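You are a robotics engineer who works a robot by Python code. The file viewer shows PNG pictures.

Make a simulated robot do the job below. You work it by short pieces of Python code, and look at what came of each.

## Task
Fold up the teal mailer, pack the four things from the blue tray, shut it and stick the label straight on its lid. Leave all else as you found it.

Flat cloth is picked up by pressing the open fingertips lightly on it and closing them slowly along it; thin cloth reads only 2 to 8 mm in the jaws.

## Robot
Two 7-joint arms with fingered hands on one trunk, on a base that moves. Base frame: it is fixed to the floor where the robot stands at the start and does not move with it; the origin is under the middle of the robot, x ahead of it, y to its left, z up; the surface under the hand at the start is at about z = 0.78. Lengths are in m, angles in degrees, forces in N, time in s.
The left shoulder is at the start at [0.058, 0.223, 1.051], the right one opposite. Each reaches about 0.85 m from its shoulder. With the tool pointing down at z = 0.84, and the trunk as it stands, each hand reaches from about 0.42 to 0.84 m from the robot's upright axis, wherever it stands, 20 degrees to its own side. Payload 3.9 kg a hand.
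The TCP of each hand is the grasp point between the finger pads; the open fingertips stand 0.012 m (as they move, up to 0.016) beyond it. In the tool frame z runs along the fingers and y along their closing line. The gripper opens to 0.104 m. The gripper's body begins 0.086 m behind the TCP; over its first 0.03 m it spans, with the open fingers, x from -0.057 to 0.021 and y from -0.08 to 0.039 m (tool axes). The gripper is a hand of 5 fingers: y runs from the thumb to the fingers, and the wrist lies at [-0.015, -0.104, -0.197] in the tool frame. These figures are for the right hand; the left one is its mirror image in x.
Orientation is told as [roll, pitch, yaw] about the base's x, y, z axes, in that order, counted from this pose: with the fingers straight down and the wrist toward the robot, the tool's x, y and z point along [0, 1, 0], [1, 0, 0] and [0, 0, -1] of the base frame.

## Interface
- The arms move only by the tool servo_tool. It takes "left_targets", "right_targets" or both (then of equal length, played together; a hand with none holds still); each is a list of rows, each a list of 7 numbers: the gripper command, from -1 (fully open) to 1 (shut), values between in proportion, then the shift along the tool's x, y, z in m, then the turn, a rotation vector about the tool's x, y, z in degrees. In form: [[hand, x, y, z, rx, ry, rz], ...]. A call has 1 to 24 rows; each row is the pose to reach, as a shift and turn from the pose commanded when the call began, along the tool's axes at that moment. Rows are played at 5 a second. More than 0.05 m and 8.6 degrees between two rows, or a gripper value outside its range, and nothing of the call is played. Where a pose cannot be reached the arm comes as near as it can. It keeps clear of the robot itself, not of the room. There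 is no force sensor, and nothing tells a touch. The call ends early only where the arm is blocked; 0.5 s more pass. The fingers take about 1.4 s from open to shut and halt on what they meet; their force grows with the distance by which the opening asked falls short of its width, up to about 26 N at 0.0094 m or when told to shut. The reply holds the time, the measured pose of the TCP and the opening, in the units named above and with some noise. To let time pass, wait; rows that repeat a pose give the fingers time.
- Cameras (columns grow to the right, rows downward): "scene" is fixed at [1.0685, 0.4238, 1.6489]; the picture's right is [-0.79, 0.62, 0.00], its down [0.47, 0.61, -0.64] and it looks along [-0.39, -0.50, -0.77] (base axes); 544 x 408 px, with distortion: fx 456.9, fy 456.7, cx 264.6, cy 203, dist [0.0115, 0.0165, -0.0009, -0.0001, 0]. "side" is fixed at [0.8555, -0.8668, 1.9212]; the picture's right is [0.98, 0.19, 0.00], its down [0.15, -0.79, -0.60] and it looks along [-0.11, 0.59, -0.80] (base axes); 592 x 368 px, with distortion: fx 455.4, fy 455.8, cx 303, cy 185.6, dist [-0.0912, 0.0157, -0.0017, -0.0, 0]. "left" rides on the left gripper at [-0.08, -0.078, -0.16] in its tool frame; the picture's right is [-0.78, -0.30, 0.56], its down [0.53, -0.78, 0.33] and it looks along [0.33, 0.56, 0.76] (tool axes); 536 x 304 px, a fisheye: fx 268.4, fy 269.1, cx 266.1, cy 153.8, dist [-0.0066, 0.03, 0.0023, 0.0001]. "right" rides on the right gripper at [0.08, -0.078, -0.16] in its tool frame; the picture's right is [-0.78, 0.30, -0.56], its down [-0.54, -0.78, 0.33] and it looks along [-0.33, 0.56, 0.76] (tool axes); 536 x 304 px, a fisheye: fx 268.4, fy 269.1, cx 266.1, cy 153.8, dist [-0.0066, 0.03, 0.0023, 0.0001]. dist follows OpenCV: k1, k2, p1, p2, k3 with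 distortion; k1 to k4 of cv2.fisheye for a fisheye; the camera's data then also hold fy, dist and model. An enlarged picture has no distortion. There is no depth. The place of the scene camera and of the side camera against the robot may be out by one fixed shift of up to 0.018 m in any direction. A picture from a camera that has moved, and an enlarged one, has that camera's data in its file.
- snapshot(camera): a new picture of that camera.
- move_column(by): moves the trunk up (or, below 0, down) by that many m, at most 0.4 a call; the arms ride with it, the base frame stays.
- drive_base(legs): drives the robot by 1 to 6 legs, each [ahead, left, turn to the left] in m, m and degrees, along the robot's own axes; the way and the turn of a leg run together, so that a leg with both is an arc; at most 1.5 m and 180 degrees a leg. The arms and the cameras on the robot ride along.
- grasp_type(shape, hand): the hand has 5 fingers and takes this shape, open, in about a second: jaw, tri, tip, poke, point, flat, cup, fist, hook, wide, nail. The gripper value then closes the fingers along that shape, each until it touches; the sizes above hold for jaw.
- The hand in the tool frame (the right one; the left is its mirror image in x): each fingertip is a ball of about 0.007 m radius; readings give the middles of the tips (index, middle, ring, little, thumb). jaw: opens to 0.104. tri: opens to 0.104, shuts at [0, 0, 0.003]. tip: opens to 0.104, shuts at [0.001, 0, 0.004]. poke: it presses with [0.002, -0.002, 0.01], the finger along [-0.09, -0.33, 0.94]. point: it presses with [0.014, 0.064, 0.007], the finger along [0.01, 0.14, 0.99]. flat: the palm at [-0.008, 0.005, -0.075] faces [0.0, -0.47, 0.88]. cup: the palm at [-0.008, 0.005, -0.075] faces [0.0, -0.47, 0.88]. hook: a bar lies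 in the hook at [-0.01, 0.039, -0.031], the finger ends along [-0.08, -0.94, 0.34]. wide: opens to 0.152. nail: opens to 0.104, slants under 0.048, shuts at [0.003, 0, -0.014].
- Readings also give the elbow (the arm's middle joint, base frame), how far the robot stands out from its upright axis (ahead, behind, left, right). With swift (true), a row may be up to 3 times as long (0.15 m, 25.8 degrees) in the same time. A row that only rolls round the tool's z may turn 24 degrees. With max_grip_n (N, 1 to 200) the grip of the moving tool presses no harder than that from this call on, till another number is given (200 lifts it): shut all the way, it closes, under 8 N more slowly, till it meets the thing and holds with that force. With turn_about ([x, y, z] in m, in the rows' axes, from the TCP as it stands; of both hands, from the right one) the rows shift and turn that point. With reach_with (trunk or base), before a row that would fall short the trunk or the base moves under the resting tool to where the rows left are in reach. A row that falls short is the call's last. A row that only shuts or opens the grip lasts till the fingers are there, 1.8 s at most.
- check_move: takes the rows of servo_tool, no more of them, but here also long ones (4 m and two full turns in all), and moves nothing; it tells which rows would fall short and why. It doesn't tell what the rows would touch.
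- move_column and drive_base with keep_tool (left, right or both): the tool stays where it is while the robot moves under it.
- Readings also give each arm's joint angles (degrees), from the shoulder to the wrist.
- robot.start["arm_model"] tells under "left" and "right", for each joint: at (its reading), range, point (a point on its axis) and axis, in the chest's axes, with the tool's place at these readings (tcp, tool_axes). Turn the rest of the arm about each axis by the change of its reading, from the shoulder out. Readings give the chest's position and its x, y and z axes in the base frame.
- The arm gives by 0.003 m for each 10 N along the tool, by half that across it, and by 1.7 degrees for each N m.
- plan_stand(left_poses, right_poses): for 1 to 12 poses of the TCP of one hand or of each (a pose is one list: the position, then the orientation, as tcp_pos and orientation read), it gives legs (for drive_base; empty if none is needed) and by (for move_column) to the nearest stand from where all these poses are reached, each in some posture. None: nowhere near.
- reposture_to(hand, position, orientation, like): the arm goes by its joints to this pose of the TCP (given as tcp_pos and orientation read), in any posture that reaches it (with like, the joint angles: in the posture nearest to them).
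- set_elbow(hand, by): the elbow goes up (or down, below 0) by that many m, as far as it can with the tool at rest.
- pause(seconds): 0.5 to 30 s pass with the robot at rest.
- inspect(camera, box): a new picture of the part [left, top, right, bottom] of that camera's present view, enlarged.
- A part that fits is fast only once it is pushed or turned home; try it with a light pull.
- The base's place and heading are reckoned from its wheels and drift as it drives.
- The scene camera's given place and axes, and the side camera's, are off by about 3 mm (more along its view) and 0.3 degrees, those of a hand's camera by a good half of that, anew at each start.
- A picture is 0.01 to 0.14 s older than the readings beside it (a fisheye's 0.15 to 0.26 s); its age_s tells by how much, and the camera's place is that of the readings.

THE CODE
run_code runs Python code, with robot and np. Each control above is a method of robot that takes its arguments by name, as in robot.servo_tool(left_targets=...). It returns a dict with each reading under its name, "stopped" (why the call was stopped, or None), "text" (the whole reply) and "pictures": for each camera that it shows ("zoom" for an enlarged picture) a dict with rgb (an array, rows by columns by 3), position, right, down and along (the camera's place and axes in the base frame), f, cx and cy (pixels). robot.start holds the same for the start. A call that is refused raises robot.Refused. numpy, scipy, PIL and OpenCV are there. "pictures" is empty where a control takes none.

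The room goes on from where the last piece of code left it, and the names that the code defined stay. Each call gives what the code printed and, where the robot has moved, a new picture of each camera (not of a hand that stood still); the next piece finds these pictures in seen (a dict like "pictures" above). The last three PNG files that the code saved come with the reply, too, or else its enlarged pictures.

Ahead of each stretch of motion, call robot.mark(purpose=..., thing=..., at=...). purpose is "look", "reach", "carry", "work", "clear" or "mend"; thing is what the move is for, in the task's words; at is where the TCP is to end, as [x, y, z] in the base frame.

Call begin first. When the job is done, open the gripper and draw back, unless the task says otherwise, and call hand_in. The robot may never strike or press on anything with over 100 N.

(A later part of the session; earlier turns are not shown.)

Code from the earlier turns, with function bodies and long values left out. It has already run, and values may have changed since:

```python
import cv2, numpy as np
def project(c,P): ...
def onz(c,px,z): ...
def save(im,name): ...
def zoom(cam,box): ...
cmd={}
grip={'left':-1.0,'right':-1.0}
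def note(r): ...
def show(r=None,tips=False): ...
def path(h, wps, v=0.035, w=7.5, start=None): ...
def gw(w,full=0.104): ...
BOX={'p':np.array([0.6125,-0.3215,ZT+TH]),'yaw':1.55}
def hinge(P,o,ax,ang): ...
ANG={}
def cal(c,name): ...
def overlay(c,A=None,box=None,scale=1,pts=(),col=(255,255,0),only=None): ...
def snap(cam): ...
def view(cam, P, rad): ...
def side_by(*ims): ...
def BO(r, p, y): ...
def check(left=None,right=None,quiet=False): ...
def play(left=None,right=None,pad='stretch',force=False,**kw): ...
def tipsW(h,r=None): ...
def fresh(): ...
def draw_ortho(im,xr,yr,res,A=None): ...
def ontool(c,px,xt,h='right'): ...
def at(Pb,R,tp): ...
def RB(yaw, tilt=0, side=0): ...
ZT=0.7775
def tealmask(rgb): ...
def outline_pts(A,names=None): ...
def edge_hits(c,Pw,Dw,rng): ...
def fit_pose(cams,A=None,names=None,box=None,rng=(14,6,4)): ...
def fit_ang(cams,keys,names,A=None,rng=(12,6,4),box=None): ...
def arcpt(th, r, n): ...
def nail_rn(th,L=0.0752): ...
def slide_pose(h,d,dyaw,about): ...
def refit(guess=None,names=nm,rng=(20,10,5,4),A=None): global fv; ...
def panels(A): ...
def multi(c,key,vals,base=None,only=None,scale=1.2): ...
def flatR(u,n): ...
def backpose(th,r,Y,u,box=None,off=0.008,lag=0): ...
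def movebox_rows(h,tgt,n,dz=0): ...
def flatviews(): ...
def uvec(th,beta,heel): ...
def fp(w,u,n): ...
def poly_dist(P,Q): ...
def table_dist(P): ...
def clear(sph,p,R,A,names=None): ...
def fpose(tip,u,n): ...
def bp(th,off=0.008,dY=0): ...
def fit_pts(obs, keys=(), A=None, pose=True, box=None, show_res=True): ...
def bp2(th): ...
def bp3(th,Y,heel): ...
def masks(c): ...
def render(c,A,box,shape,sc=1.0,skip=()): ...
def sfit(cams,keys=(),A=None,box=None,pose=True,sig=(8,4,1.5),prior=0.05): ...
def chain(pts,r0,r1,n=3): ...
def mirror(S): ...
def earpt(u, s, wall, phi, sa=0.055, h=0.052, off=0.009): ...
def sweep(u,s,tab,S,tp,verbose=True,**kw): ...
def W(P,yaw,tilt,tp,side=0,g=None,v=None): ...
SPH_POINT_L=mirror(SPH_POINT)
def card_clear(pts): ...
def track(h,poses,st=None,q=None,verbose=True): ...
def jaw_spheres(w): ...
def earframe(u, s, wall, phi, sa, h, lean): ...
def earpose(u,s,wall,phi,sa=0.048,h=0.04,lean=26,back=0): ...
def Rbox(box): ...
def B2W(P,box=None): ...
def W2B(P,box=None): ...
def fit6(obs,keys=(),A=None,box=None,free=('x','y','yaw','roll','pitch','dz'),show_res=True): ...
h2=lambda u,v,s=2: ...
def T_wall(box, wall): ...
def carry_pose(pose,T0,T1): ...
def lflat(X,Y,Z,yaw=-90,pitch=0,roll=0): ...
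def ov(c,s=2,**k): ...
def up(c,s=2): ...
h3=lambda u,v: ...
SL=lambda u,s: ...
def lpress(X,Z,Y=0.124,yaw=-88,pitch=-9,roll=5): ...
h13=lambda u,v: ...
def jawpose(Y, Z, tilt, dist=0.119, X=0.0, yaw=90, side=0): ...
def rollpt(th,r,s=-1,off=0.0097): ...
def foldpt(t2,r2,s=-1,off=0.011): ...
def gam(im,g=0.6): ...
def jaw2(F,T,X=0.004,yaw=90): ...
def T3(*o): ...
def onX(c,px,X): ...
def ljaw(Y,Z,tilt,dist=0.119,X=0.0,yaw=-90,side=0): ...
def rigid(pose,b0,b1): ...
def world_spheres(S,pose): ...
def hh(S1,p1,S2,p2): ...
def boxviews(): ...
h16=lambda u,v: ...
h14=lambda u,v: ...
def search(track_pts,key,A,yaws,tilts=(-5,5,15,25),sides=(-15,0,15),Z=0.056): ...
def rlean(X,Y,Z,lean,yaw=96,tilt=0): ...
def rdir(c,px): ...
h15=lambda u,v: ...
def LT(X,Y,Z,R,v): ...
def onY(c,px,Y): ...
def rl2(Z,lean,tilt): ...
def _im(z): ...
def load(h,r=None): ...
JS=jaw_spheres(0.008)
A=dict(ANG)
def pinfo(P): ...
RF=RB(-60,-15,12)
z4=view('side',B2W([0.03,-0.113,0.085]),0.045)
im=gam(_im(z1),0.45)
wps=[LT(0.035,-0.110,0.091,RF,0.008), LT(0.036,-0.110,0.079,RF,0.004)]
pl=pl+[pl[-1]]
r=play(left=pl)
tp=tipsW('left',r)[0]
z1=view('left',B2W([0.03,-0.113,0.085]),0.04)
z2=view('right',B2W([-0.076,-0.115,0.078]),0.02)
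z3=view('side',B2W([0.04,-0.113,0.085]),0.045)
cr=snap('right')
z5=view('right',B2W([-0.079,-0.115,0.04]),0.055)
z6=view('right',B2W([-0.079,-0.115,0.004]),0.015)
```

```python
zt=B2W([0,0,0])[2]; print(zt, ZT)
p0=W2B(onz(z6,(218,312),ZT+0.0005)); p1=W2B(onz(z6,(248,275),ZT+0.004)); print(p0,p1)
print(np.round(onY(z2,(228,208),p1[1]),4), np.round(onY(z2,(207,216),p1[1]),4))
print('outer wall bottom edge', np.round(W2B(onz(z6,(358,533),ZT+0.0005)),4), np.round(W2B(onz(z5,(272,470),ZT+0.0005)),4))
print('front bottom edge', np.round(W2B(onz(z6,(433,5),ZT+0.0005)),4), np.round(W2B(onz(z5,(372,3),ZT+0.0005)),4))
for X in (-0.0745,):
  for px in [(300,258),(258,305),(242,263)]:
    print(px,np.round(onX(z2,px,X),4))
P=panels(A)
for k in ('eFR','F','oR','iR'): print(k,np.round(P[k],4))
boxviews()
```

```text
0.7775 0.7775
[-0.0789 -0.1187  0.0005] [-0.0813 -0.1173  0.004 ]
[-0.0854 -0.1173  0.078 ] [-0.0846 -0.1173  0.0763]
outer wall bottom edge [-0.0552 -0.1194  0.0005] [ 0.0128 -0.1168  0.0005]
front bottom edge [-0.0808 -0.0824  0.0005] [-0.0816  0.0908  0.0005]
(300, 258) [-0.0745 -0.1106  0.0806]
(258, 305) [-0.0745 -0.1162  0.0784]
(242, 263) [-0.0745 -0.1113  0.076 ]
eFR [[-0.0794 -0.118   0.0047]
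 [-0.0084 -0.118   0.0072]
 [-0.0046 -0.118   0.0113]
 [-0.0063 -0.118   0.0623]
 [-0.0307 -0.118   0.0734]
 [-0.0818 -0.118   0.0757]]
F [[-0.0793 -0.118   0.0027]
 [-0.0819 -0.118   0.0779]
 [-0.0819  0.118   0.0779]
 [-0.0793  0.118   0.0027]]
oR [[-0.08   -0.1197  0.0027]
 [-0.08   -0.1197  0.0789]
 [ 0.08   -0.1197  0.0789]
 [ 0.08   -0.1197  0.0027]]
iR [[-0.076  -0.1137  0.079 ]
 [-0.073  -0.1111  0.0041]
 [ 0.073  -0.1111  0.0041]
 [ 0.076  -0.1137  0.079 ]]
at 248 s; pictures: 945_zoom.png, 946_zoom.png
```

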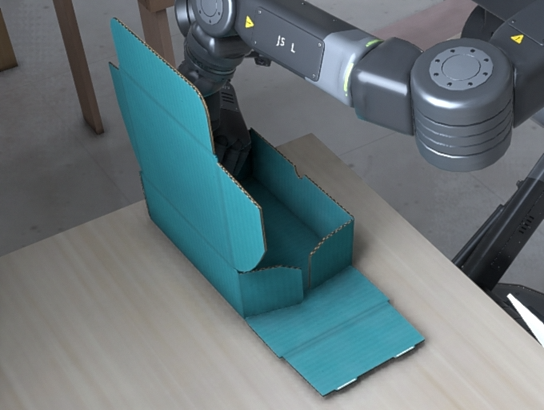

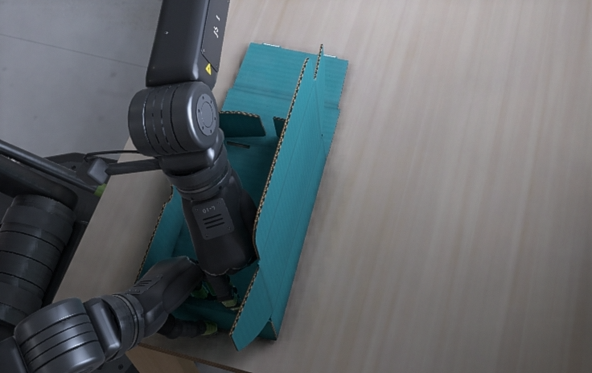

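```python
robot.mark(purpose='work',thing='right inner wall of the teal mailer',at=[float(x) for x in cmd['right'][0]])
r=play(right=[(cmd['right'][0],cmd['right'][1],1.0)],max_grip_n=3); 
print('after easing', np.round(W2B(tipsW('left',r)[0]),4)); load('left',r)
wps=[LT(0.036,-0.108,0.074,RF,0.003)]
pl=path('left',wps); pl=pl+[pl[-1]]
robot.mark(purpose='work',thing='top of the right inner wall of the teal mailer',at=[float(x) for x in pl[-1][0]])
r=play(left=pl); show(r,tips=True); load('right',r); load('left',r)
tp=tipsW('left',r)[0]; print('index tip box',np.round(W2B(tp),4))
z1=view('left',B2W([0.03,-0.113,0.085]),0.04); z2=view('right',B2W([-0.076,-0.115,0.078]),0.02)
save(gam(_im(z1),0.6),'a.png'); save(gam(_im(z2),0.6),'b.png')
```

```text
after easing [ 0.0364 -0.1132  0.0871]
left F(box) [-2.3  2.2 36.3] rot dev(box) [-1.92 -0.87 -0.47] M [-1.13 -0.51 -0.28] tcp box [ 0.0183 -0.0533  0.1048]
t 250.3 stopped None base [0.1521, -0.4077, -0.6] chest [0.1348, -0.4082, 1.1516]
  left [ 0.6155 -0.5042  0.8807] [11.6, 12.0, -62.9] w 0.0002 d(mm) [-1.9 -2.9 13.6] da 3.1 q [ 83   7 -87  88  62 -70  16] elb [ 0.5  -0.16  1.09]
    tips [[-0.0131, 0.0659, -0.0007], [0.01, -0.0074, -0.0572], [0.0247, -0.0107, -0.0637], [0.037, -0.0094, -0.067], [-0.018, 0.0302, -0.0263]]
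  right [ 0.5921 -0.566   0.7978] [-35.2, 1.9, 91.4] w 0.0086 d(mm) [-0.4 -0.8  0.8] da 0.4 q [ 18  41 -28 116  57 -59 -68] elb [ 0.25 -0.84  0.91]
    tips [[0.0048, 0.0103, 0.0026], [-0.0103, 0.0096, 0.0031], [-0.027, 0.0087, 0.0003], [-0.0432, 0.0128, -0.013], [-0.0009, -0.0123, 0.0029]]
right F(box) [-0.8 -5.3  2.9] rot dev(box) [ 0.12 -0.33 -0.21] M [ 0.07 -0.2  -0.12] tcp box [-0.0037 -0.1156  0.0203]
left F(box) [-9.1 -4.7 47. ] rot dev(box) [-2.8  -1.15 -0.43] M [-1.65 -0.68 -0.25] tcp box [ 0.0171 -0.0529  0.1032]
index tip box [ 0.0374 -0.1151  0.0876]
at 250 s; pictures: scene, left, side, a.png, b.png
```

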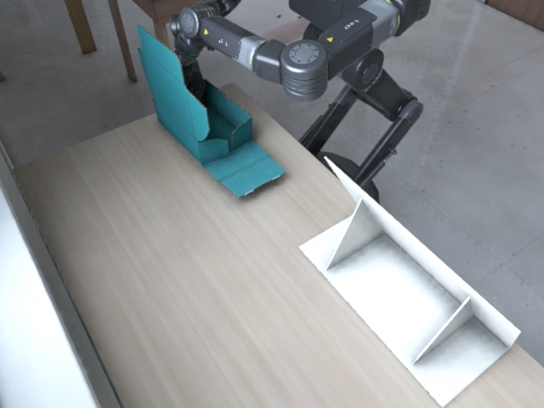

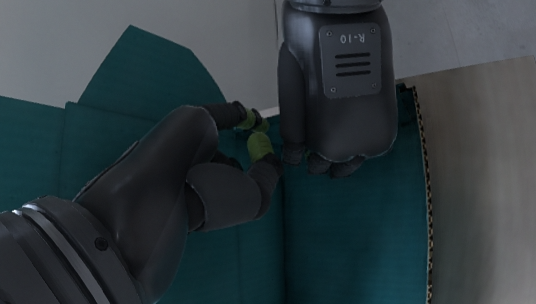

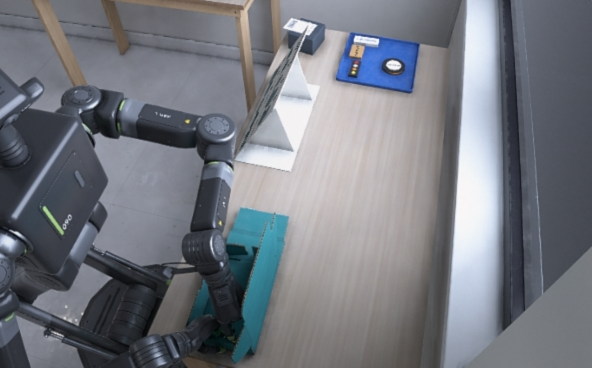

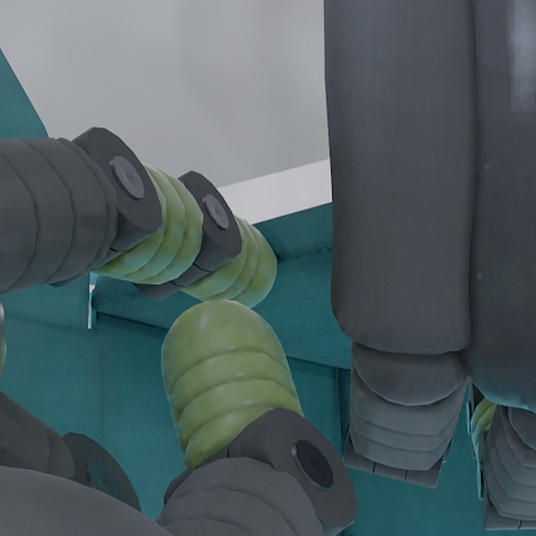

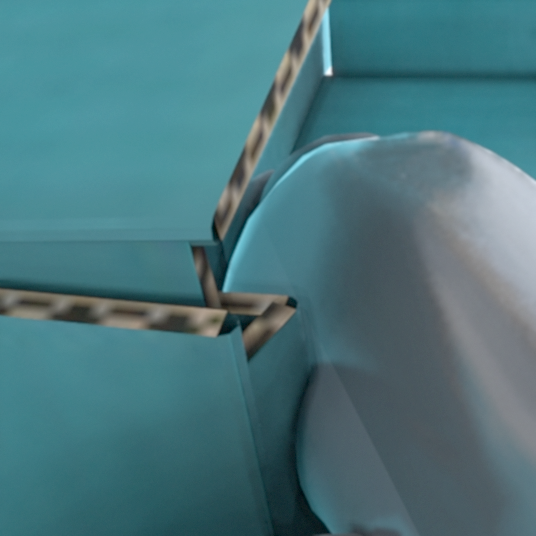

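```python
za=zoom('scene',[236,178,276,208]); zb=view('side',B2W([-0.042,0.112,0.015]),0.04); zc=zoom('side',[232,200,292,236])
save(gam(_im(za),0.7),'a.png'); save(gam(_im(zb),0.5),'b.png'); save(gam(_im(zc),0.7),'c.png')
```

```text
at 250 s; pictures: a.png, b.png, c.png
```

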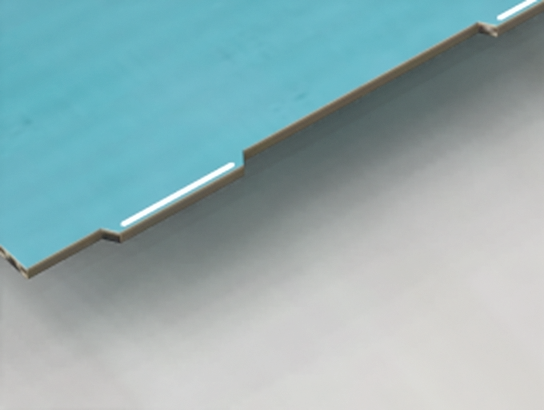

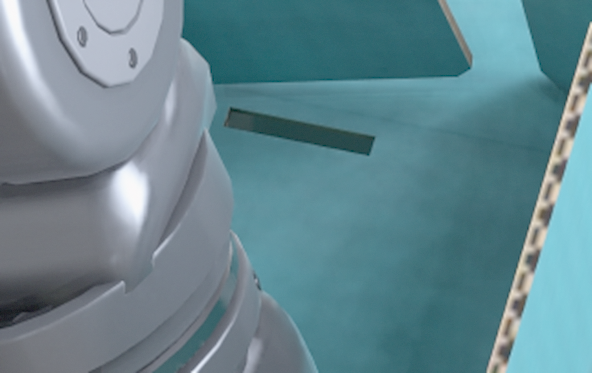

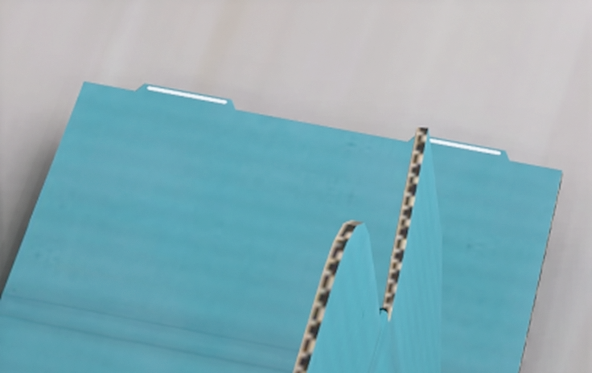

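```python
pl=path('left',[LT(0.035,-0.109,0.0865,RF,0.005)]); pl=pl+[pl[-1]]
robot.mark(purpose='work',thing='right inner wall of the teal mailer',at=[float(x) for x in pl[-1][0]])
r=play(left=pl); load('left',r); print(np.round(W2B(tipsW('left',r)[0]),4))
za=view('left',B2W([0.05,-0.11,0.04]),0.06)
g=gw(0.017)
r=play(right=[(cmd['right'][0],cmd['right'][1],g)]*2,max_grip_n=200)
show(r,tips=True); load('right',r); load('left',r); print(np.round(W2B(tipsW('left',r)[0]),4))
zb=view('left',B2W([0.05,-0.11,0.04]),0.06); z2=view('right',B2W([-0.076,-0.115,0.078]),0.02)
save(gam(_im(za),0.55),'a.png'); save(gam(_im(zb),0.55),'b.png'); save(gam(_im(z2),0.6),'c.png')
```

```text
left F(box) [ 2.6  7.7 19.8] rot dev(box) [-0.87 -0.5  -0.02] M [-0.51 -0.29 -0.01] tcp box [ 0.0181 -0.0506  0.1073]
[ 0.0361 -0.1097  0.0893]
t 252.5 stopped None base [0.152, -0.4077, -0.6] chest [0.1362, -0.4077, 1.1514]
  left [ 0.6163 -0.5016  0.8852] [11.9, 14.4, -62.5] w 0.0002 d(mm) [-0.   0.7  5.6] da 0.6 q [ 84   6 -87  87  64 -73  16] elb [ 0.5  -0.17  1.1 ]
    tips [[-0.0143, 0.0628, -0.0001], [0.01, -0.0074, -0.0572], [0.0247, -0.0107, -0.0637], [0.037, -0.0094, -0.067], [-0.018, 0.0302, -0.0263]]
  right [ 0.5924 -0.5642  0.7981] [-34.8, 2.0, 91.4] w 0.0161 d(mm) [-0.1  1.   1.1] da 0.2 q [ 18  41 -28 116  57 -59 -67] elb [ 0.26 -0.84  0.91]
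    tips [[0.005, 0.013, 0.0021], [-0.0115, 0.0139, 0.0031], [-0.0273, 0.0124, -0.0007], [-0.043, 0.0167, -0.0129], [-0.001, -0.0162, 0.0032]]
right F(box) [0.9 6.8 4.7] rot dev(box) [-0.01  0.06 -0.22] M [-0.01  0.04 -0.13] tcp box [-0.0034 -0.1138  0.0206]
left F(box) [ 0.6 10.  21.5] rot dev(box) [-0.57 -0.22 -0.09] M [-0.33 -0.13 -0.05] tcp box [ 0.0178 -0.0503  0.1077]
[ 0.0356 -0.1094  0.0893]
at 253 s; pictures: scene, right, left, side, a.png, b.png, c.png
```

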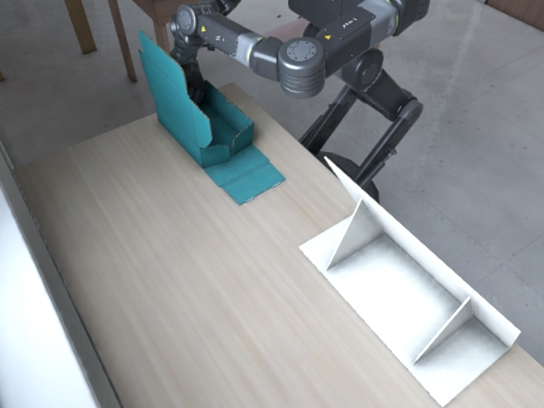

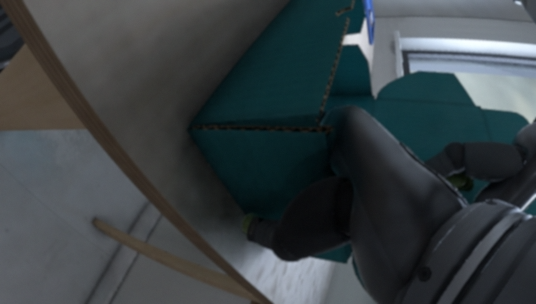

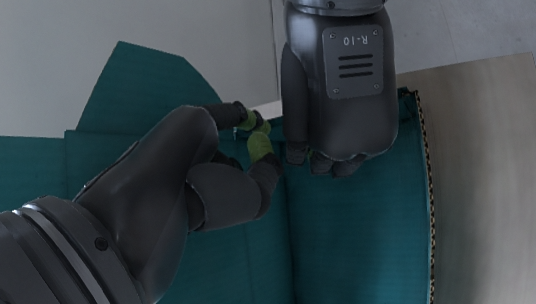

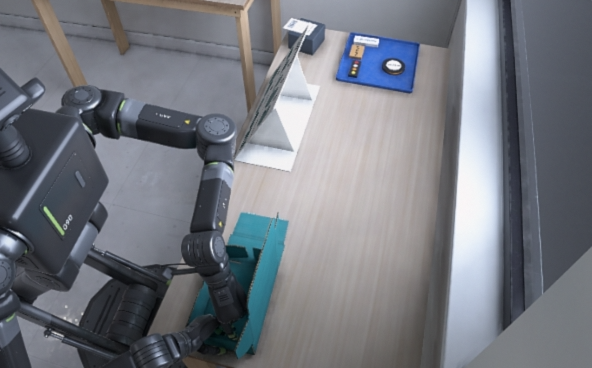

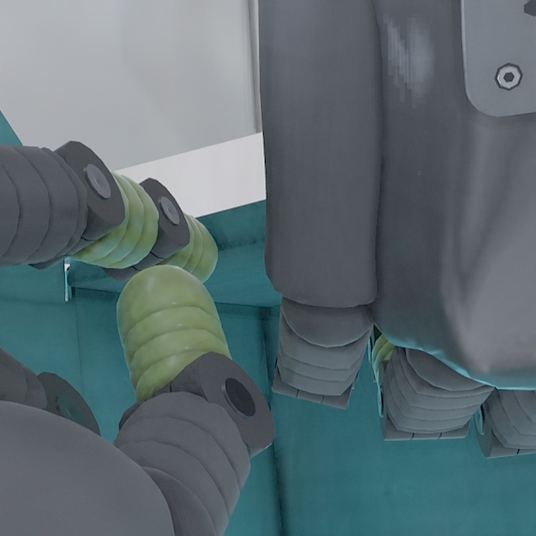

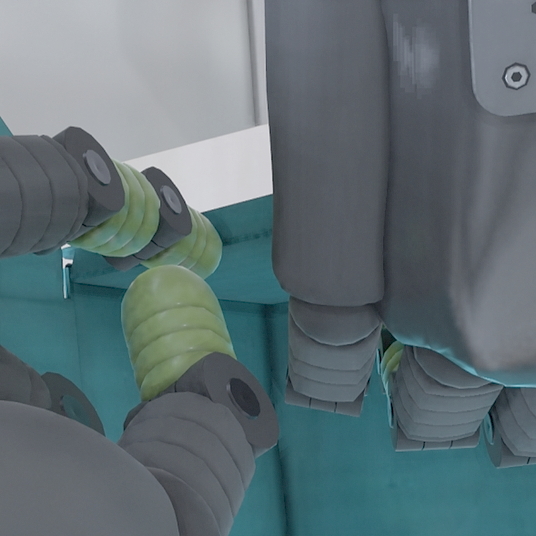

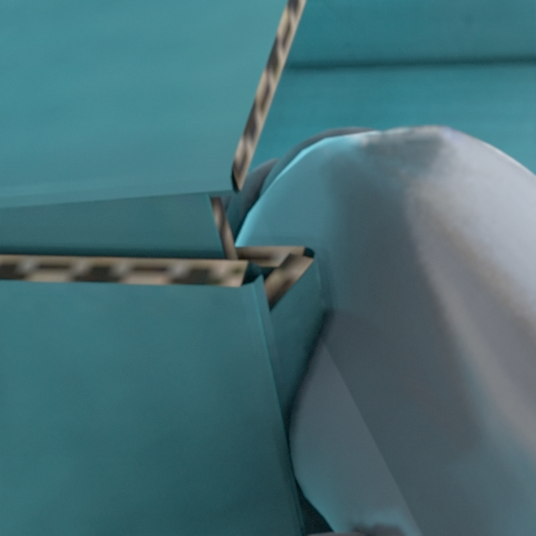

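```python
pl=path('left',[LT(0.033,-0.108,0.101,RF,0.006)]); pl=pl+[pl[-1]]
robot.mark(purpose='clear',thing='right inner wall of the teal mailer',at=[float(x) for x in pl[-1][0]])
r=play(left=pl); load('left',r); load('right',r)
zb=view('left',B2W([0.05,-0.11,0.04]),0.06); z2=view('right',B2W([-0.076,-0.115,0.078]),0.02)
save(gam(_im(zb),0.55),'b.png'); save(gam(_im(z2),0.6),'c.png')
```

```text
left F(box) [-0.6  5.8 12.7] rot dev(box) [-0.22 -0.02 -0.09] M [-0.13 -0.01 -0.05] tcp box [ 0.0157 -0.0496  0.1199]
right F(box) [4.6 7.  8.1] rot dev(box) [ 0.1  -0.13 -0.22] M [ 0.06 -0.08 -0.13] tcp box [-0.0029 -0.1138  0.0212]
at 254 s; pictures: scene, left, side, b.png, c.png
```

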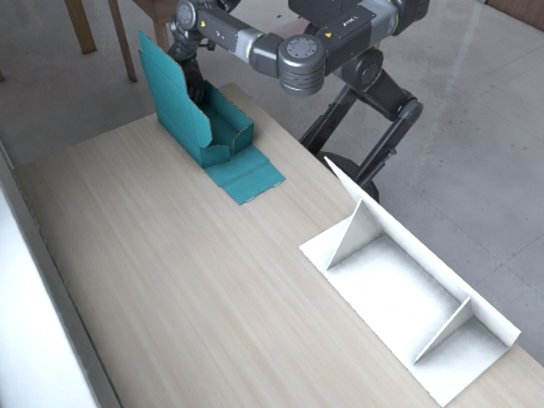

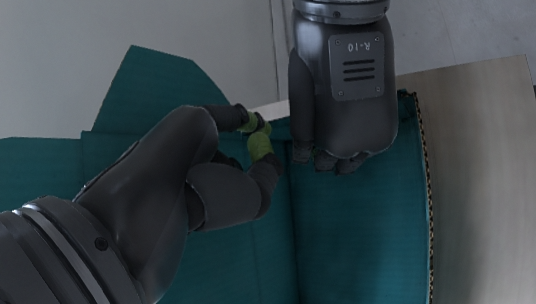

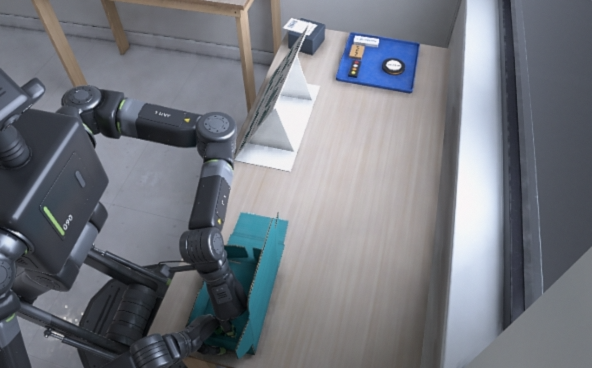

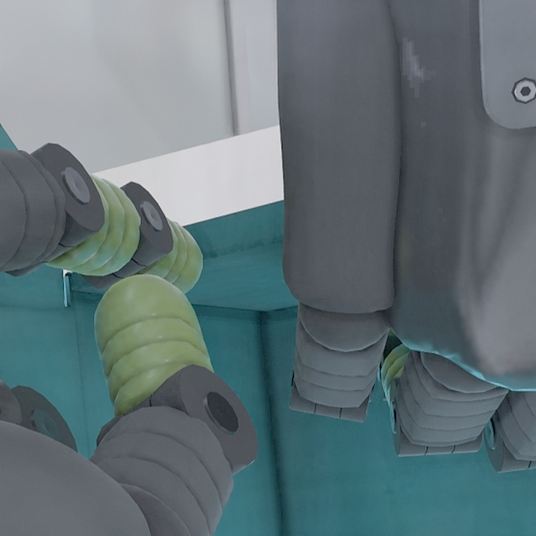

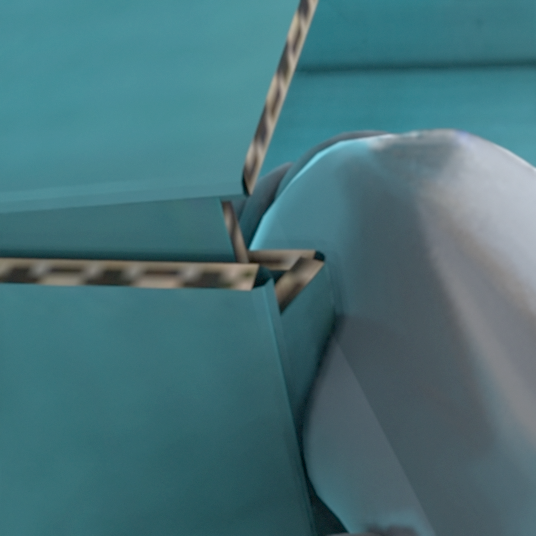

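```python
import copy
BOX0=copy.deepcopy(BOX); ANG0=dict(ANG)
ANG.update(F=85,B=87,eFL=82,eBL=73,lid=-2)
fv=boxviews()
print(type(fv), [type(x) for x in fv] if fv is not None else None)
res=sfit(fv,['F','B','lid','eFL','eBL','wL','tuck','wR'])
print(res); print(BOX,ANG)
```

```text
<class 'list'> [<class 'dict'>, <class 'dict'>]
sfit [ 0.5982 -0.4517  0.7802] -1.07 {'F': 86.2, 'B': 89.1, 'lid': -1.9, 'eFL': 88.7, 'eBL': 73.0, 'wL': 5.8, 'tuck': 3.8, 'wR': 10.7} cost 1008
({'p': array([ 0.5982, -0.4517,  0.7802]), 'yaw': -1.0680472487961048}, {'F': 86.24819699330045, 'eFL': 88.66260161683559, 'B': 89.1493871687541, 'lid': -1.8984571573544355, 'tuck': 3.8153194056913033, 'wR': 10.685749207255482, 'eFR': 90, 'eBL': 72.99989639835499, 'eBR': 90, 'wL': 5.808199038767055, 'oR': 90, 'iR': 178})
{'p': array([ 0.6006, -0.4506,  0.7802]), 'yaw': -2.3812363370563903} {'F': 85, 'eFL': 82, 'B': 87, 'lid': -2, 'tuck': 1.7791680432491521, 'wR': 12.36657187023589, 'eFR': 90, 'eBL': 73, 'eBR': 90, 'wL': 9.341457888558315, 'oR': 90, 'iR': 178}
at 254 s; pictures: 978_zoom.png, 979_zoom.png
```

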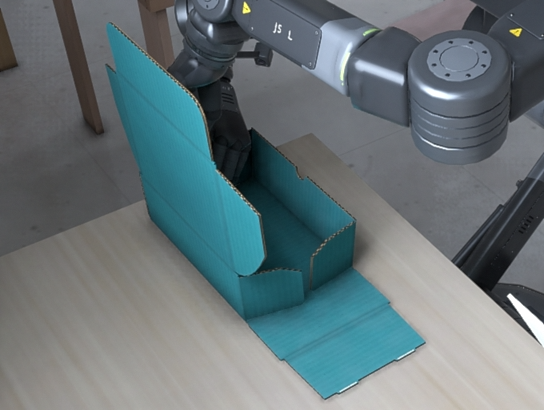

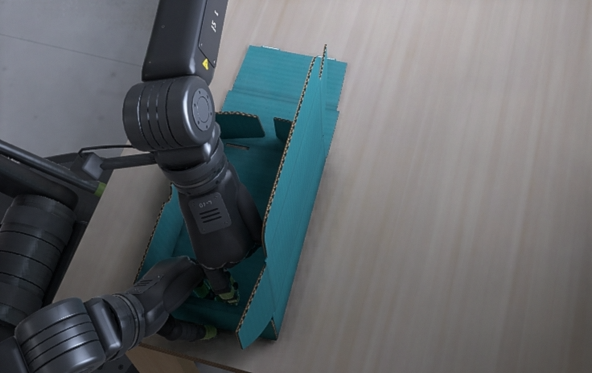

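```python
BOX.update(res[0]); ANG.update(res[1])
zs=view('scene',B2W([0,0.16,0.04]),0.13); zd=view('side',B2W([0,0.14,0.04]),0.10)
try:
    save(overlay(cal(zs,'scene') if 'calibrated' not in zs else zs,scale=1.5),'a.png'); save(overlay(cal(zd,'side'),scale=1.5),'b.png')
except Exception as e:
    print('err',e)
print(zs.keys())
save(overlay(fv[0],scale=1.5),'c.png')
```

```text
dict_keys(['position', 'right', 'down', 'along', 'f', 'cx', 'cy', 'age_s', 'rgb'])
at 254 s; pictures: a.png, b.png, c.png
```

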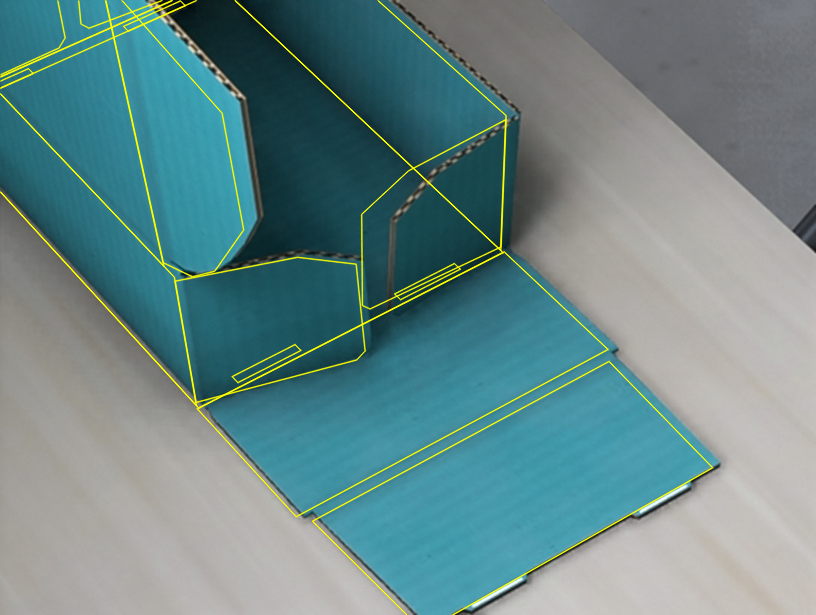

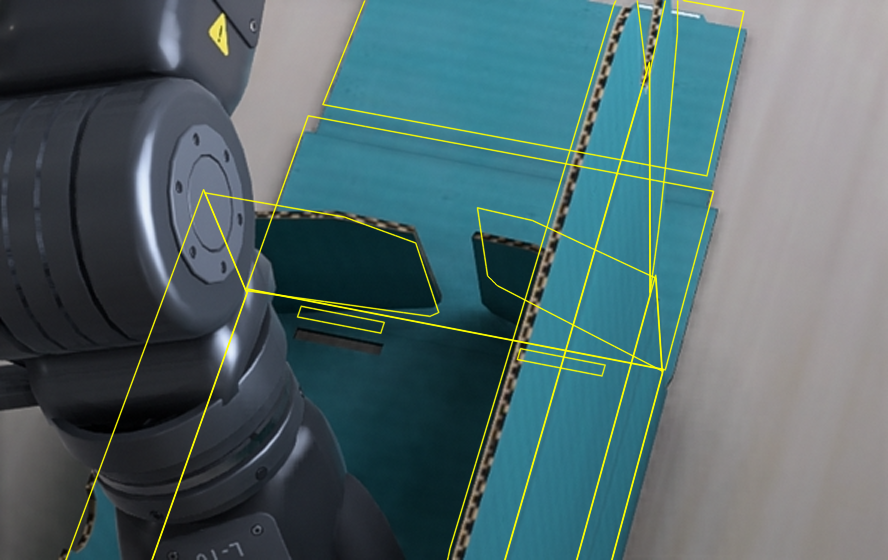

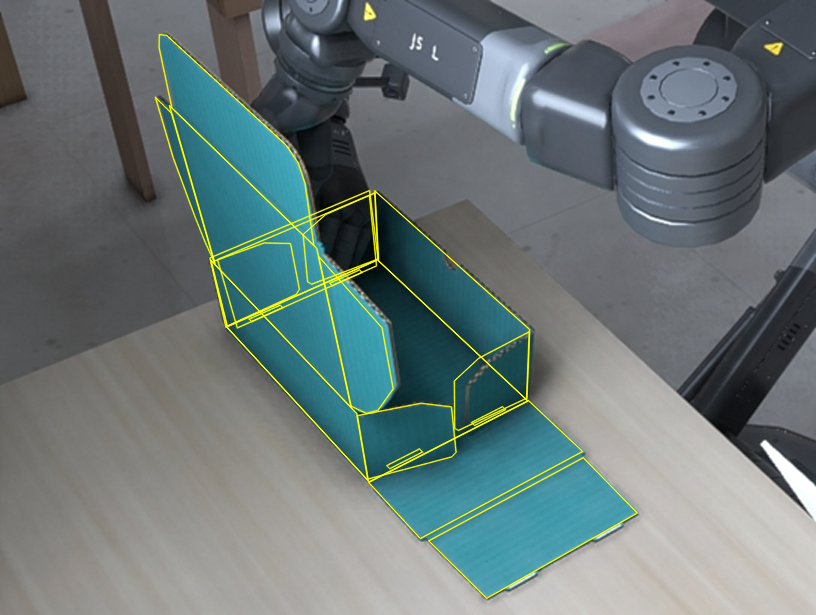

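```python
for key,ps,pd in (('eFL',(395/1.5,219/1.5),(415/1.5,229/1.5)),('eBL',(366/1.5,261/1.5),(474/1.5,235/1.5))):
    for v in range(68,92,3):
        A=dict(ANG); A[key]=v; P=panels(A)[key]
        i=3
        q=B2W(P[i])
        print(key,v,np.round(P[i],3),np.round(project(zs,q)-ps,1),np.round(project(zd,q)-pd,1))
```

```text
eFL 68 [-0.014  0.146  0.064] [11.8 13.7] [  1.3 -18.2]
eFL 71 [-0.012  0.142  0.064] [ 6.6 11.2] [  1.8 -11.9]
eFL 74 [-0.011  0.139  0.064] [1.7 8.6] [ 1.9 -5.5]
eFL 77 [-0.01   0.135  0.064] [-3.1  5.8] [1.7 0.9]
eFL 80 [-0.009  0.131  0.064] [-7.6  2.9] [1.1 7.4]
eFL 83 [-0.009  0.127  0.064] [-11.9  -0.1] [ 0.  13.8]
eFL 86 [-0.008  0.123  0.064] [-15.9  -3.3] [-1.4 20.3]
eFL 89 [-0.008  0.119  0.064] [-19.7  -6.6] [-3.1 26.8]
eBL 68 [0.011 0.146 0.061] [-0.9  5.9] [  6.2 -10.8]
eBL 71 [0.009 0.142 0.061] [-2.4  1.7] [ 1.8 -5.4]
eBL 74 [0.008 0.139 0.061] [-4.2 -2.5] [-2.2  0.3]
eBL 77 [0.007 0.135 0.061] [-6.3 -6.5] [-5.9  6.1]
eBL 80 [0.006 0.131 0.061] [ -8.7 -10.5] [-9.3 12.1]
eBL 83 [0.006 0.127 0.061] [-11.4 -14.3] [-12.4  18.2]
eBL 86 [0.005 0.123 0.061] [-14.4 -18. ] [-15.1  24.4]
eBL 89 [0.005 0.119 0.061] [-17.7 -21.5] [-17.5  30.8]
at 254 s; pictures: none, as the robot has not moved
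```

```python
ANG.update(eFL=76,eBL=73,wL=9)
A=dict(ANG)
R0=RB(0,0,0)
wps=[LT(0.015,-0.06,0.125,RB(-55,-12,8),0.03),(B2W([-0.022,0.06,0.125]),RB(-25,-4,2),None,0.04),(B2W([-0.025,0.165,0.105]),R0,None,0.035)]
pl=path('left',wps)
print(len(pl),[min(clear(SPH_POINT_L,q[0],q[1],A,['lid','wR','tuck','B','F','wL','eFL','eBL']).values()) for q in pl], [hh(SPH_POINT_L,q[:2],JS,cmd['right']) for q in pl])
print(check(left=pl))
```

```text
11 [20, 30, 32, 35, 39, 44, 42, 39, 35, 31, 25] [19, 20, 30, 43, 56, 71, 87, 116, 147, 179, 208]
True
at 254 s; pictures: scene, side
```

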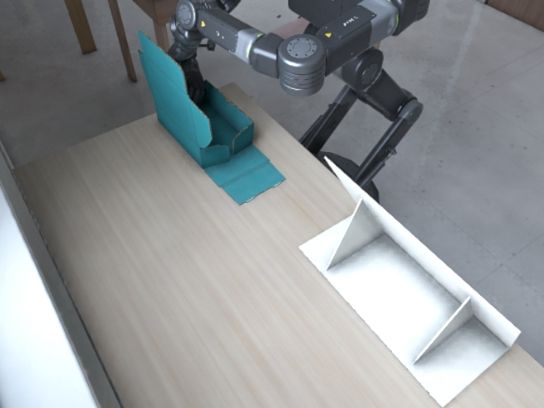

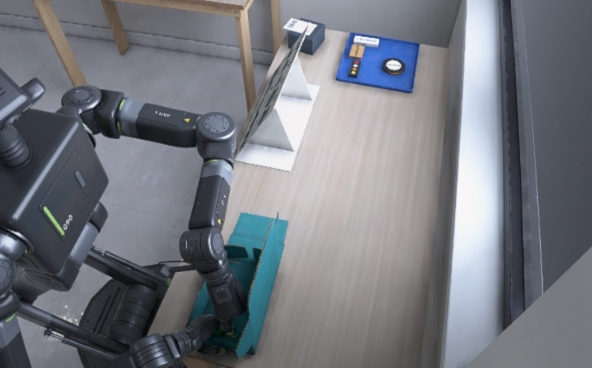

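```python
robot.mark(purpose='reach',thing='left ears of the teal mailer',at=[float(x) for x in pl[-1][0]])
r=play(left=pl); 
r=robot.grasp_type(shape='jaw',hand='left'); note(r); grip['left']=-1.0; show(r,tips=True)
cl=snap('left'); save(gam(up(cl,2),0.7),'a.png')
print(project(cl,B2W(SL(1,-1))))
try:
    z1=view('left',B2W(SL(1,-1)),0.04); save(gam(_im(z1),0.5),'b.png')
except Exception as e: print(e)
```

```text
t 258.2 stopped None base [0.152, -0.4076, -0.6] chest [0.1359, -0.4075, 1.1519]
  left [ 0.5735 -0.2872  0.884 ] [-0.2, 0.1, -1.2] w 0.0949 d(mm) [-2.7 -0.9  1.5] da 1.2 q [ 73  44 -82 128  38 -88  81] elb [0.41 0.03 1.07]
    tips [[-0.0063, 0.0588, 0.0035], [0.0114, 0.055, 0.004], [0.0285, 0.0545, 0.0017], [0.0425, 0.0494, -0.0154], [-0.0006, -0.0562, 0.002]]
  right [ 0.5913 -0.5651  0.7984] [-35.0, 1.8, 91.5] w 0.0159 d(mm) [-1.2  0.1  1.4] da 1.3 q [ 18  41 -28 116  57 -59 -68] elb [ 0.25 -0.84  0.91]
    tips [[0.0042, 0.0135, 0.004], [-0.0115, 0.0139, 0.0031], [-0.0273, 0.0124, -0.0007], [-0.043, 0.0167, -0.0129], [-0.001, -0.0162, 0.0032]]
[492.3319  38.1978]
at 259 s; pictures: scene, left, side, a.png, b.png
```

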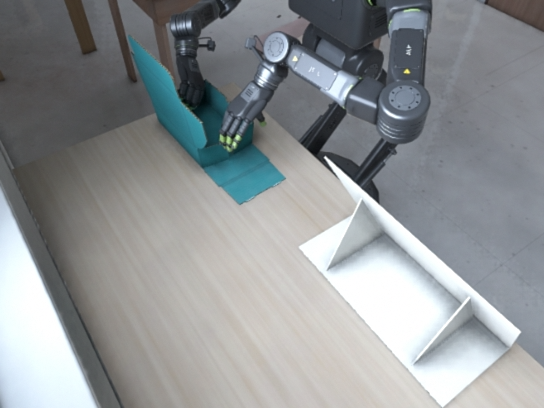

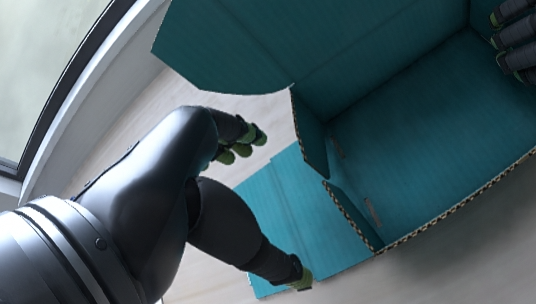

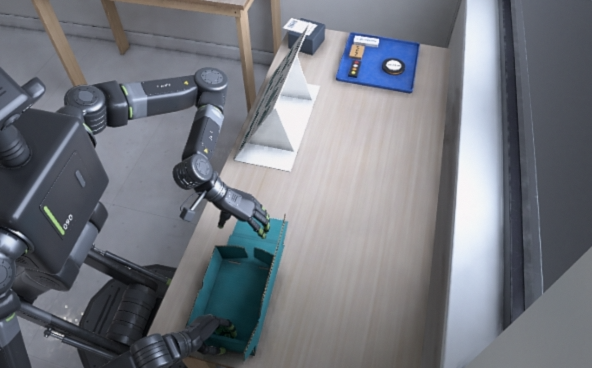

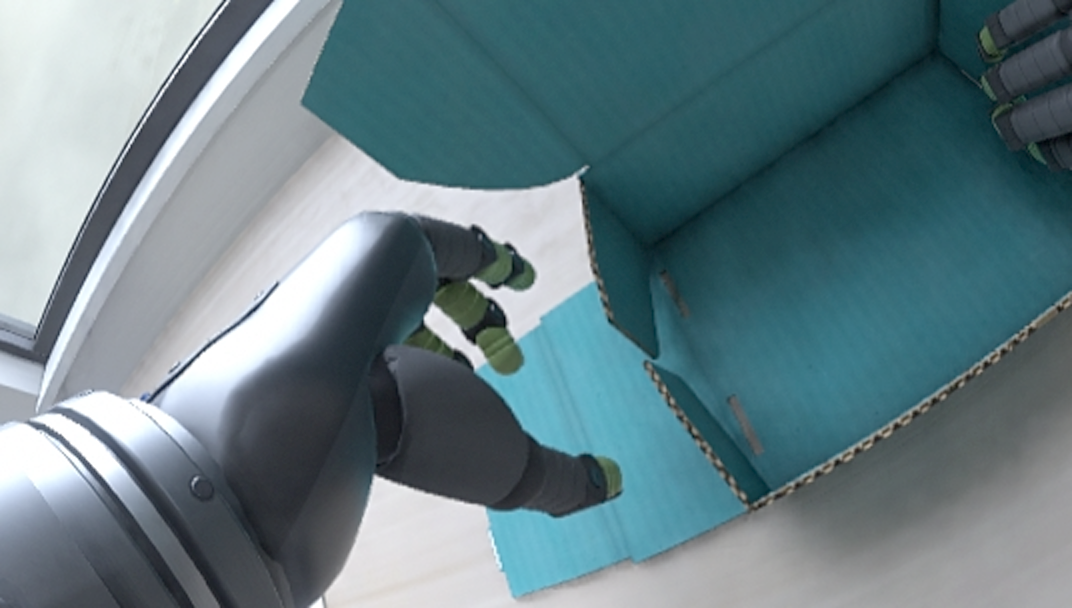

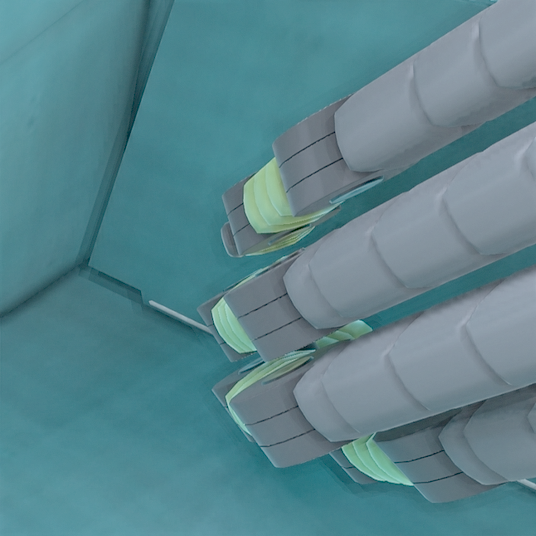

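```python
JL=lambda w: mirror(jaw_spheres(w))
tab=[(-0.020,0.166,0.094,0.085),(-0.012,0.166,0.078,0.065),(-0.005,0.165,0.062,0.048),(-0.001,0.160,0.052,0.04),(-0.001,0.145,0.051,0.04),(-0.001,0.128,0.051,0.04),(-0.001,0.111,0.051,0.042),(-0.001,0.096,0.051,0.055),(-0.001,0.085,0.051,0.070),(-0.001,0.077,0.051,0.085),(-0.001,0.072,0.051,0.098),(-0.001,0.070,0.051,0.104),(-0.001,0.069,0.051,0.104)]
pl=[(B2W([x,y,z]),R0,gw(w)) for x,y,z,w in tab]
for q,t in zip(pl,tab):
    print(t,clear(JL(t[3]),q[0],q[1],A,['lid','wL','B','F','eFL','eBL']), hh(JL(t[3]),q[:2],JS,cmd['right']))
pR=cmd['right'][0]-np.array([0,0,0.003])
pr=[(cmd['right'][0],cmd['right'][1],1.0)]+[(pR,cmd['right'][1],1.0)]*(len(pl)-1)
print(check(left=pl,right=pr))
```

```text
(-0.02, 0.166, 0.094, 0.085) {'F': 44, 'eFL': 38, 'B': 59, 'eBL': 25, 'lid': 59, 'wL': 24, 'table': 83} 202
(-0.012, 0.166, 0.078, 0.065) {'F': 46, 'eFL': 31, 'B': 54, 'eBL': 18, 'lid': 56, 'wL': 23, 'table': 67} 190
(-0.005, 0.165, 0.062, 0.048) {'F': 49, 'eFL': 26, 'B': 49, 'eBL': 16, 'lid': 52, 'wL': 22, 'table': 51} 178
(-0.001, 0.16, 0.052, 0.04) {'F': 48, 'eFL': 19, 'B': 41, 'eBL': 11, 'lid': 47, 'wL': 23, 'table': 41} 168
(-0.001, 0.145, 0.051, 0.04) {'F': 39, 'eFL': 5, 'B': 31, 'eBL': -3, 'lid': 35, 'wL': 20, 'table': 40} 155
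(-0.001, 0.128, 0.051, 0.04) {'F': 32, 'eFL': -10, 'B': 25, 'eBL': -3, 'lid': 26, 'wL': 18, 'table': 40} 142
(-0.001, 0.111, 0.051, 0.042) {'F': 30, 'eFL': 6, 'B': 22, 'eBL': -3, 'lid': 23, 'wL': 18, 'table': 40} 130
(-0.001, 0.096, 0.051, 0.055) {'F': 26, 'eFL': 19, 'B': 19, 'eBL': -5, 'lid': 18, 'wL': 17, 'table': 40} 120
(-0.001, 0.085, 0.051, 0.07) {'F': 20, 'eFL': 29, 'B': 17, 'eBL': -7, 'lid': 15, 'wL': 16, 'table': 40} 113
(-0.001, 0.077, 0.051, 0.085) {'F': 14, 'eFL': 35, 'B': 14, 'eBL': -2, 'lid': 12, 'wL': 15, 'table': 40} 109
(-0.001, 0.072, 0.051, 0.098) {'F': 8, 'eFL': 38, 'B': 10, 'eBL': 1, 'lid': 10, 'wL': 12, 'table': 40} 106
(-0.001, 0.07, 0.051, 0.104) {'F': 6, 'eFL': 40, 'B': 8, 'eBL': 3, 'lid': 9, 'wL': 11, 'table': 40} 105
(-0.001, 0.069, 0.051, 0.104) {'F': 6, 'eFL': 41, 'B': 8, 'eBL': 4, 'lid': 9, 'wL': 11, 'table': 40} 104
True
at 259 s; pictures: scene, side
```

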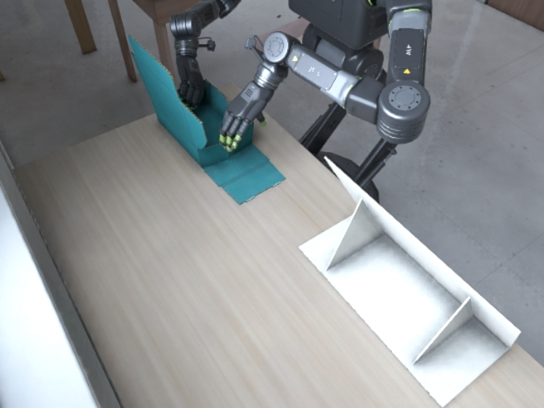

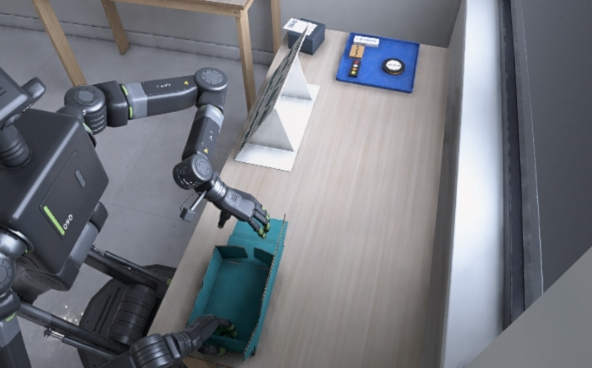

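```python
pl=[(B2W([x,y,z-0.003]),R0,gw(w)) for x,y,z,w in tab]
robot.mark(purpose='work',thing='left ears of the teal mailer',at=[float(x) for x in pl[-1][0]])
r=play(left=pl,right=pr); show(r,tips=True); load('left',r); load('right',r)
fv=boxviews()
```

```text
t 261.8 stopped None base [0.152, -0.4077, -0.6] chest [0.1373, -0.4077, 1.1504]
  left [ 0.598  -0.3842  0.8281] [-0.2, 0.1, -1.3] w 0.103 d(mm) [-0.5 -1.5  2.6] da 1.3 q [ 69  25 -86 112  30 -88  85] elb [ 0.45 -0.07  1.02]
    tips [[-0.0059, 0.055, 0.004], [0.0101, 0.0652, 0.0041], [0.0284, 0.059, 0.0017], [0.0428, 0.0568, -0.0194], [-0.0012, -0.0654, -0.0012]]
  right [ 0.5945 -0.5649  0.7977] [-35.0, 2.1, 91.2] w 0.0077 d(mm) [2.  0.3 3.7] da 1.4 q [ 18  41 -28 116  57 -59 -67] elb [ 0.25 -0.84  0.91]
    tips [[0.0059, 0.0091, 0.0028], [-0.0123, 0.0093, 0.0034], [-0.0271, 0.0076, -0.0014], [-0.0416, 0.0096, -0.0124], [-0.0003, -0.0097, 0.0023]]
left F(box) [-2.9 -9.8  8.7] rot dev(box) [-0.2  0.1 -1.3] M [-0.12  0.06 -0.76] tcp box [-0.0014  0.0675  0.0506]
right F(box) [16.9  2.4 19.5] rot dev(box) [ 0.51 -0.15 -1.29] M [ 0.3  -0.09 -0.76] tcp box [-0.0016 -0.1132  0.0202]
at 262 s; pictures: scene, right, left, side, 999_zoom.png, 1000_zoom.png
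```

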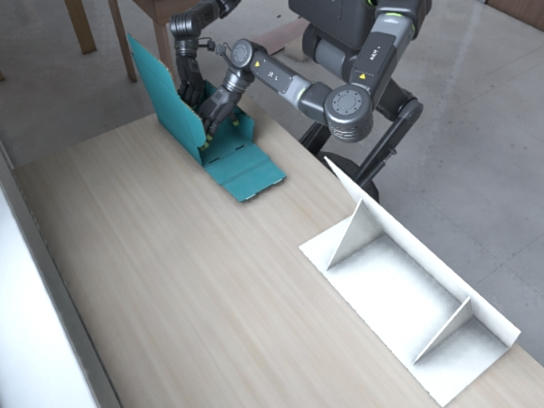

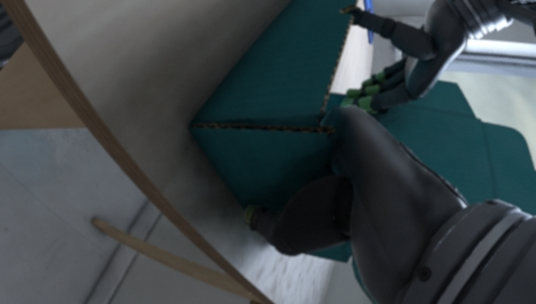

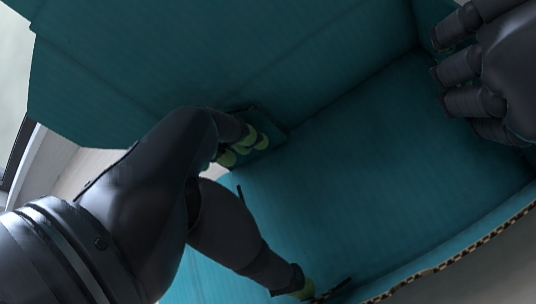

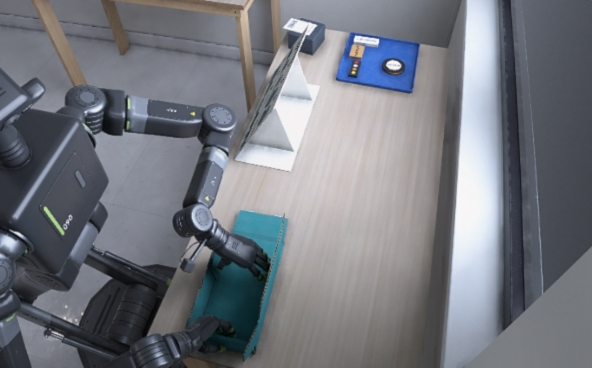

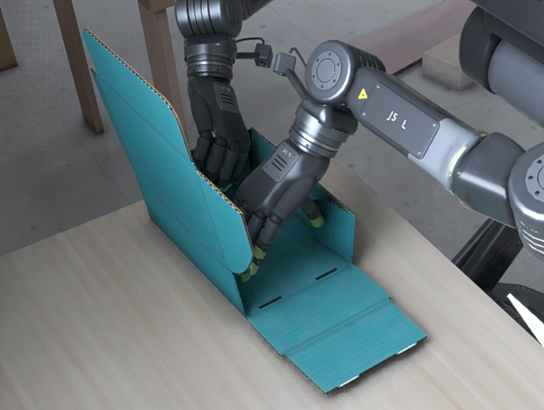

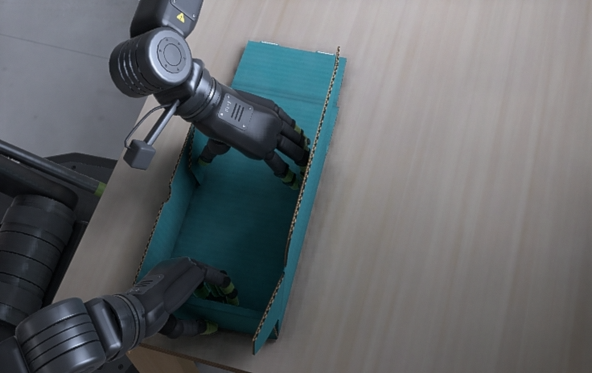

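```python
cl=snap('left')
za=view('left',B2W([0.065,0.06,0.04]),0.06); zb=view('left',B2W([-0.065,0.06,0.045]),0.05)
res=sfit(fv,['F','B','lid','wL','tuck','wR']); 
A=dict(res[1]); A.update(eFL=160,eBL=160)
save(gam(overlay(za,A=A,box=res[0],only=['eBL','B']),0.6),'a.png'); save(gam(overlay(zb,A=A,box=res[0],only=['eFL','F']),0.6),'b.png')
```

```text
sfit [ 0.5964 -0.4493  0.7802] -0.35 {'F': 86.9, 'B': 79.7, 'lid': 3.8, 'wL': 0.5, 'tuck': 3.0, 'wR': 13.6} cost 1589
at 262 s; pictures: a.png, b.png
```

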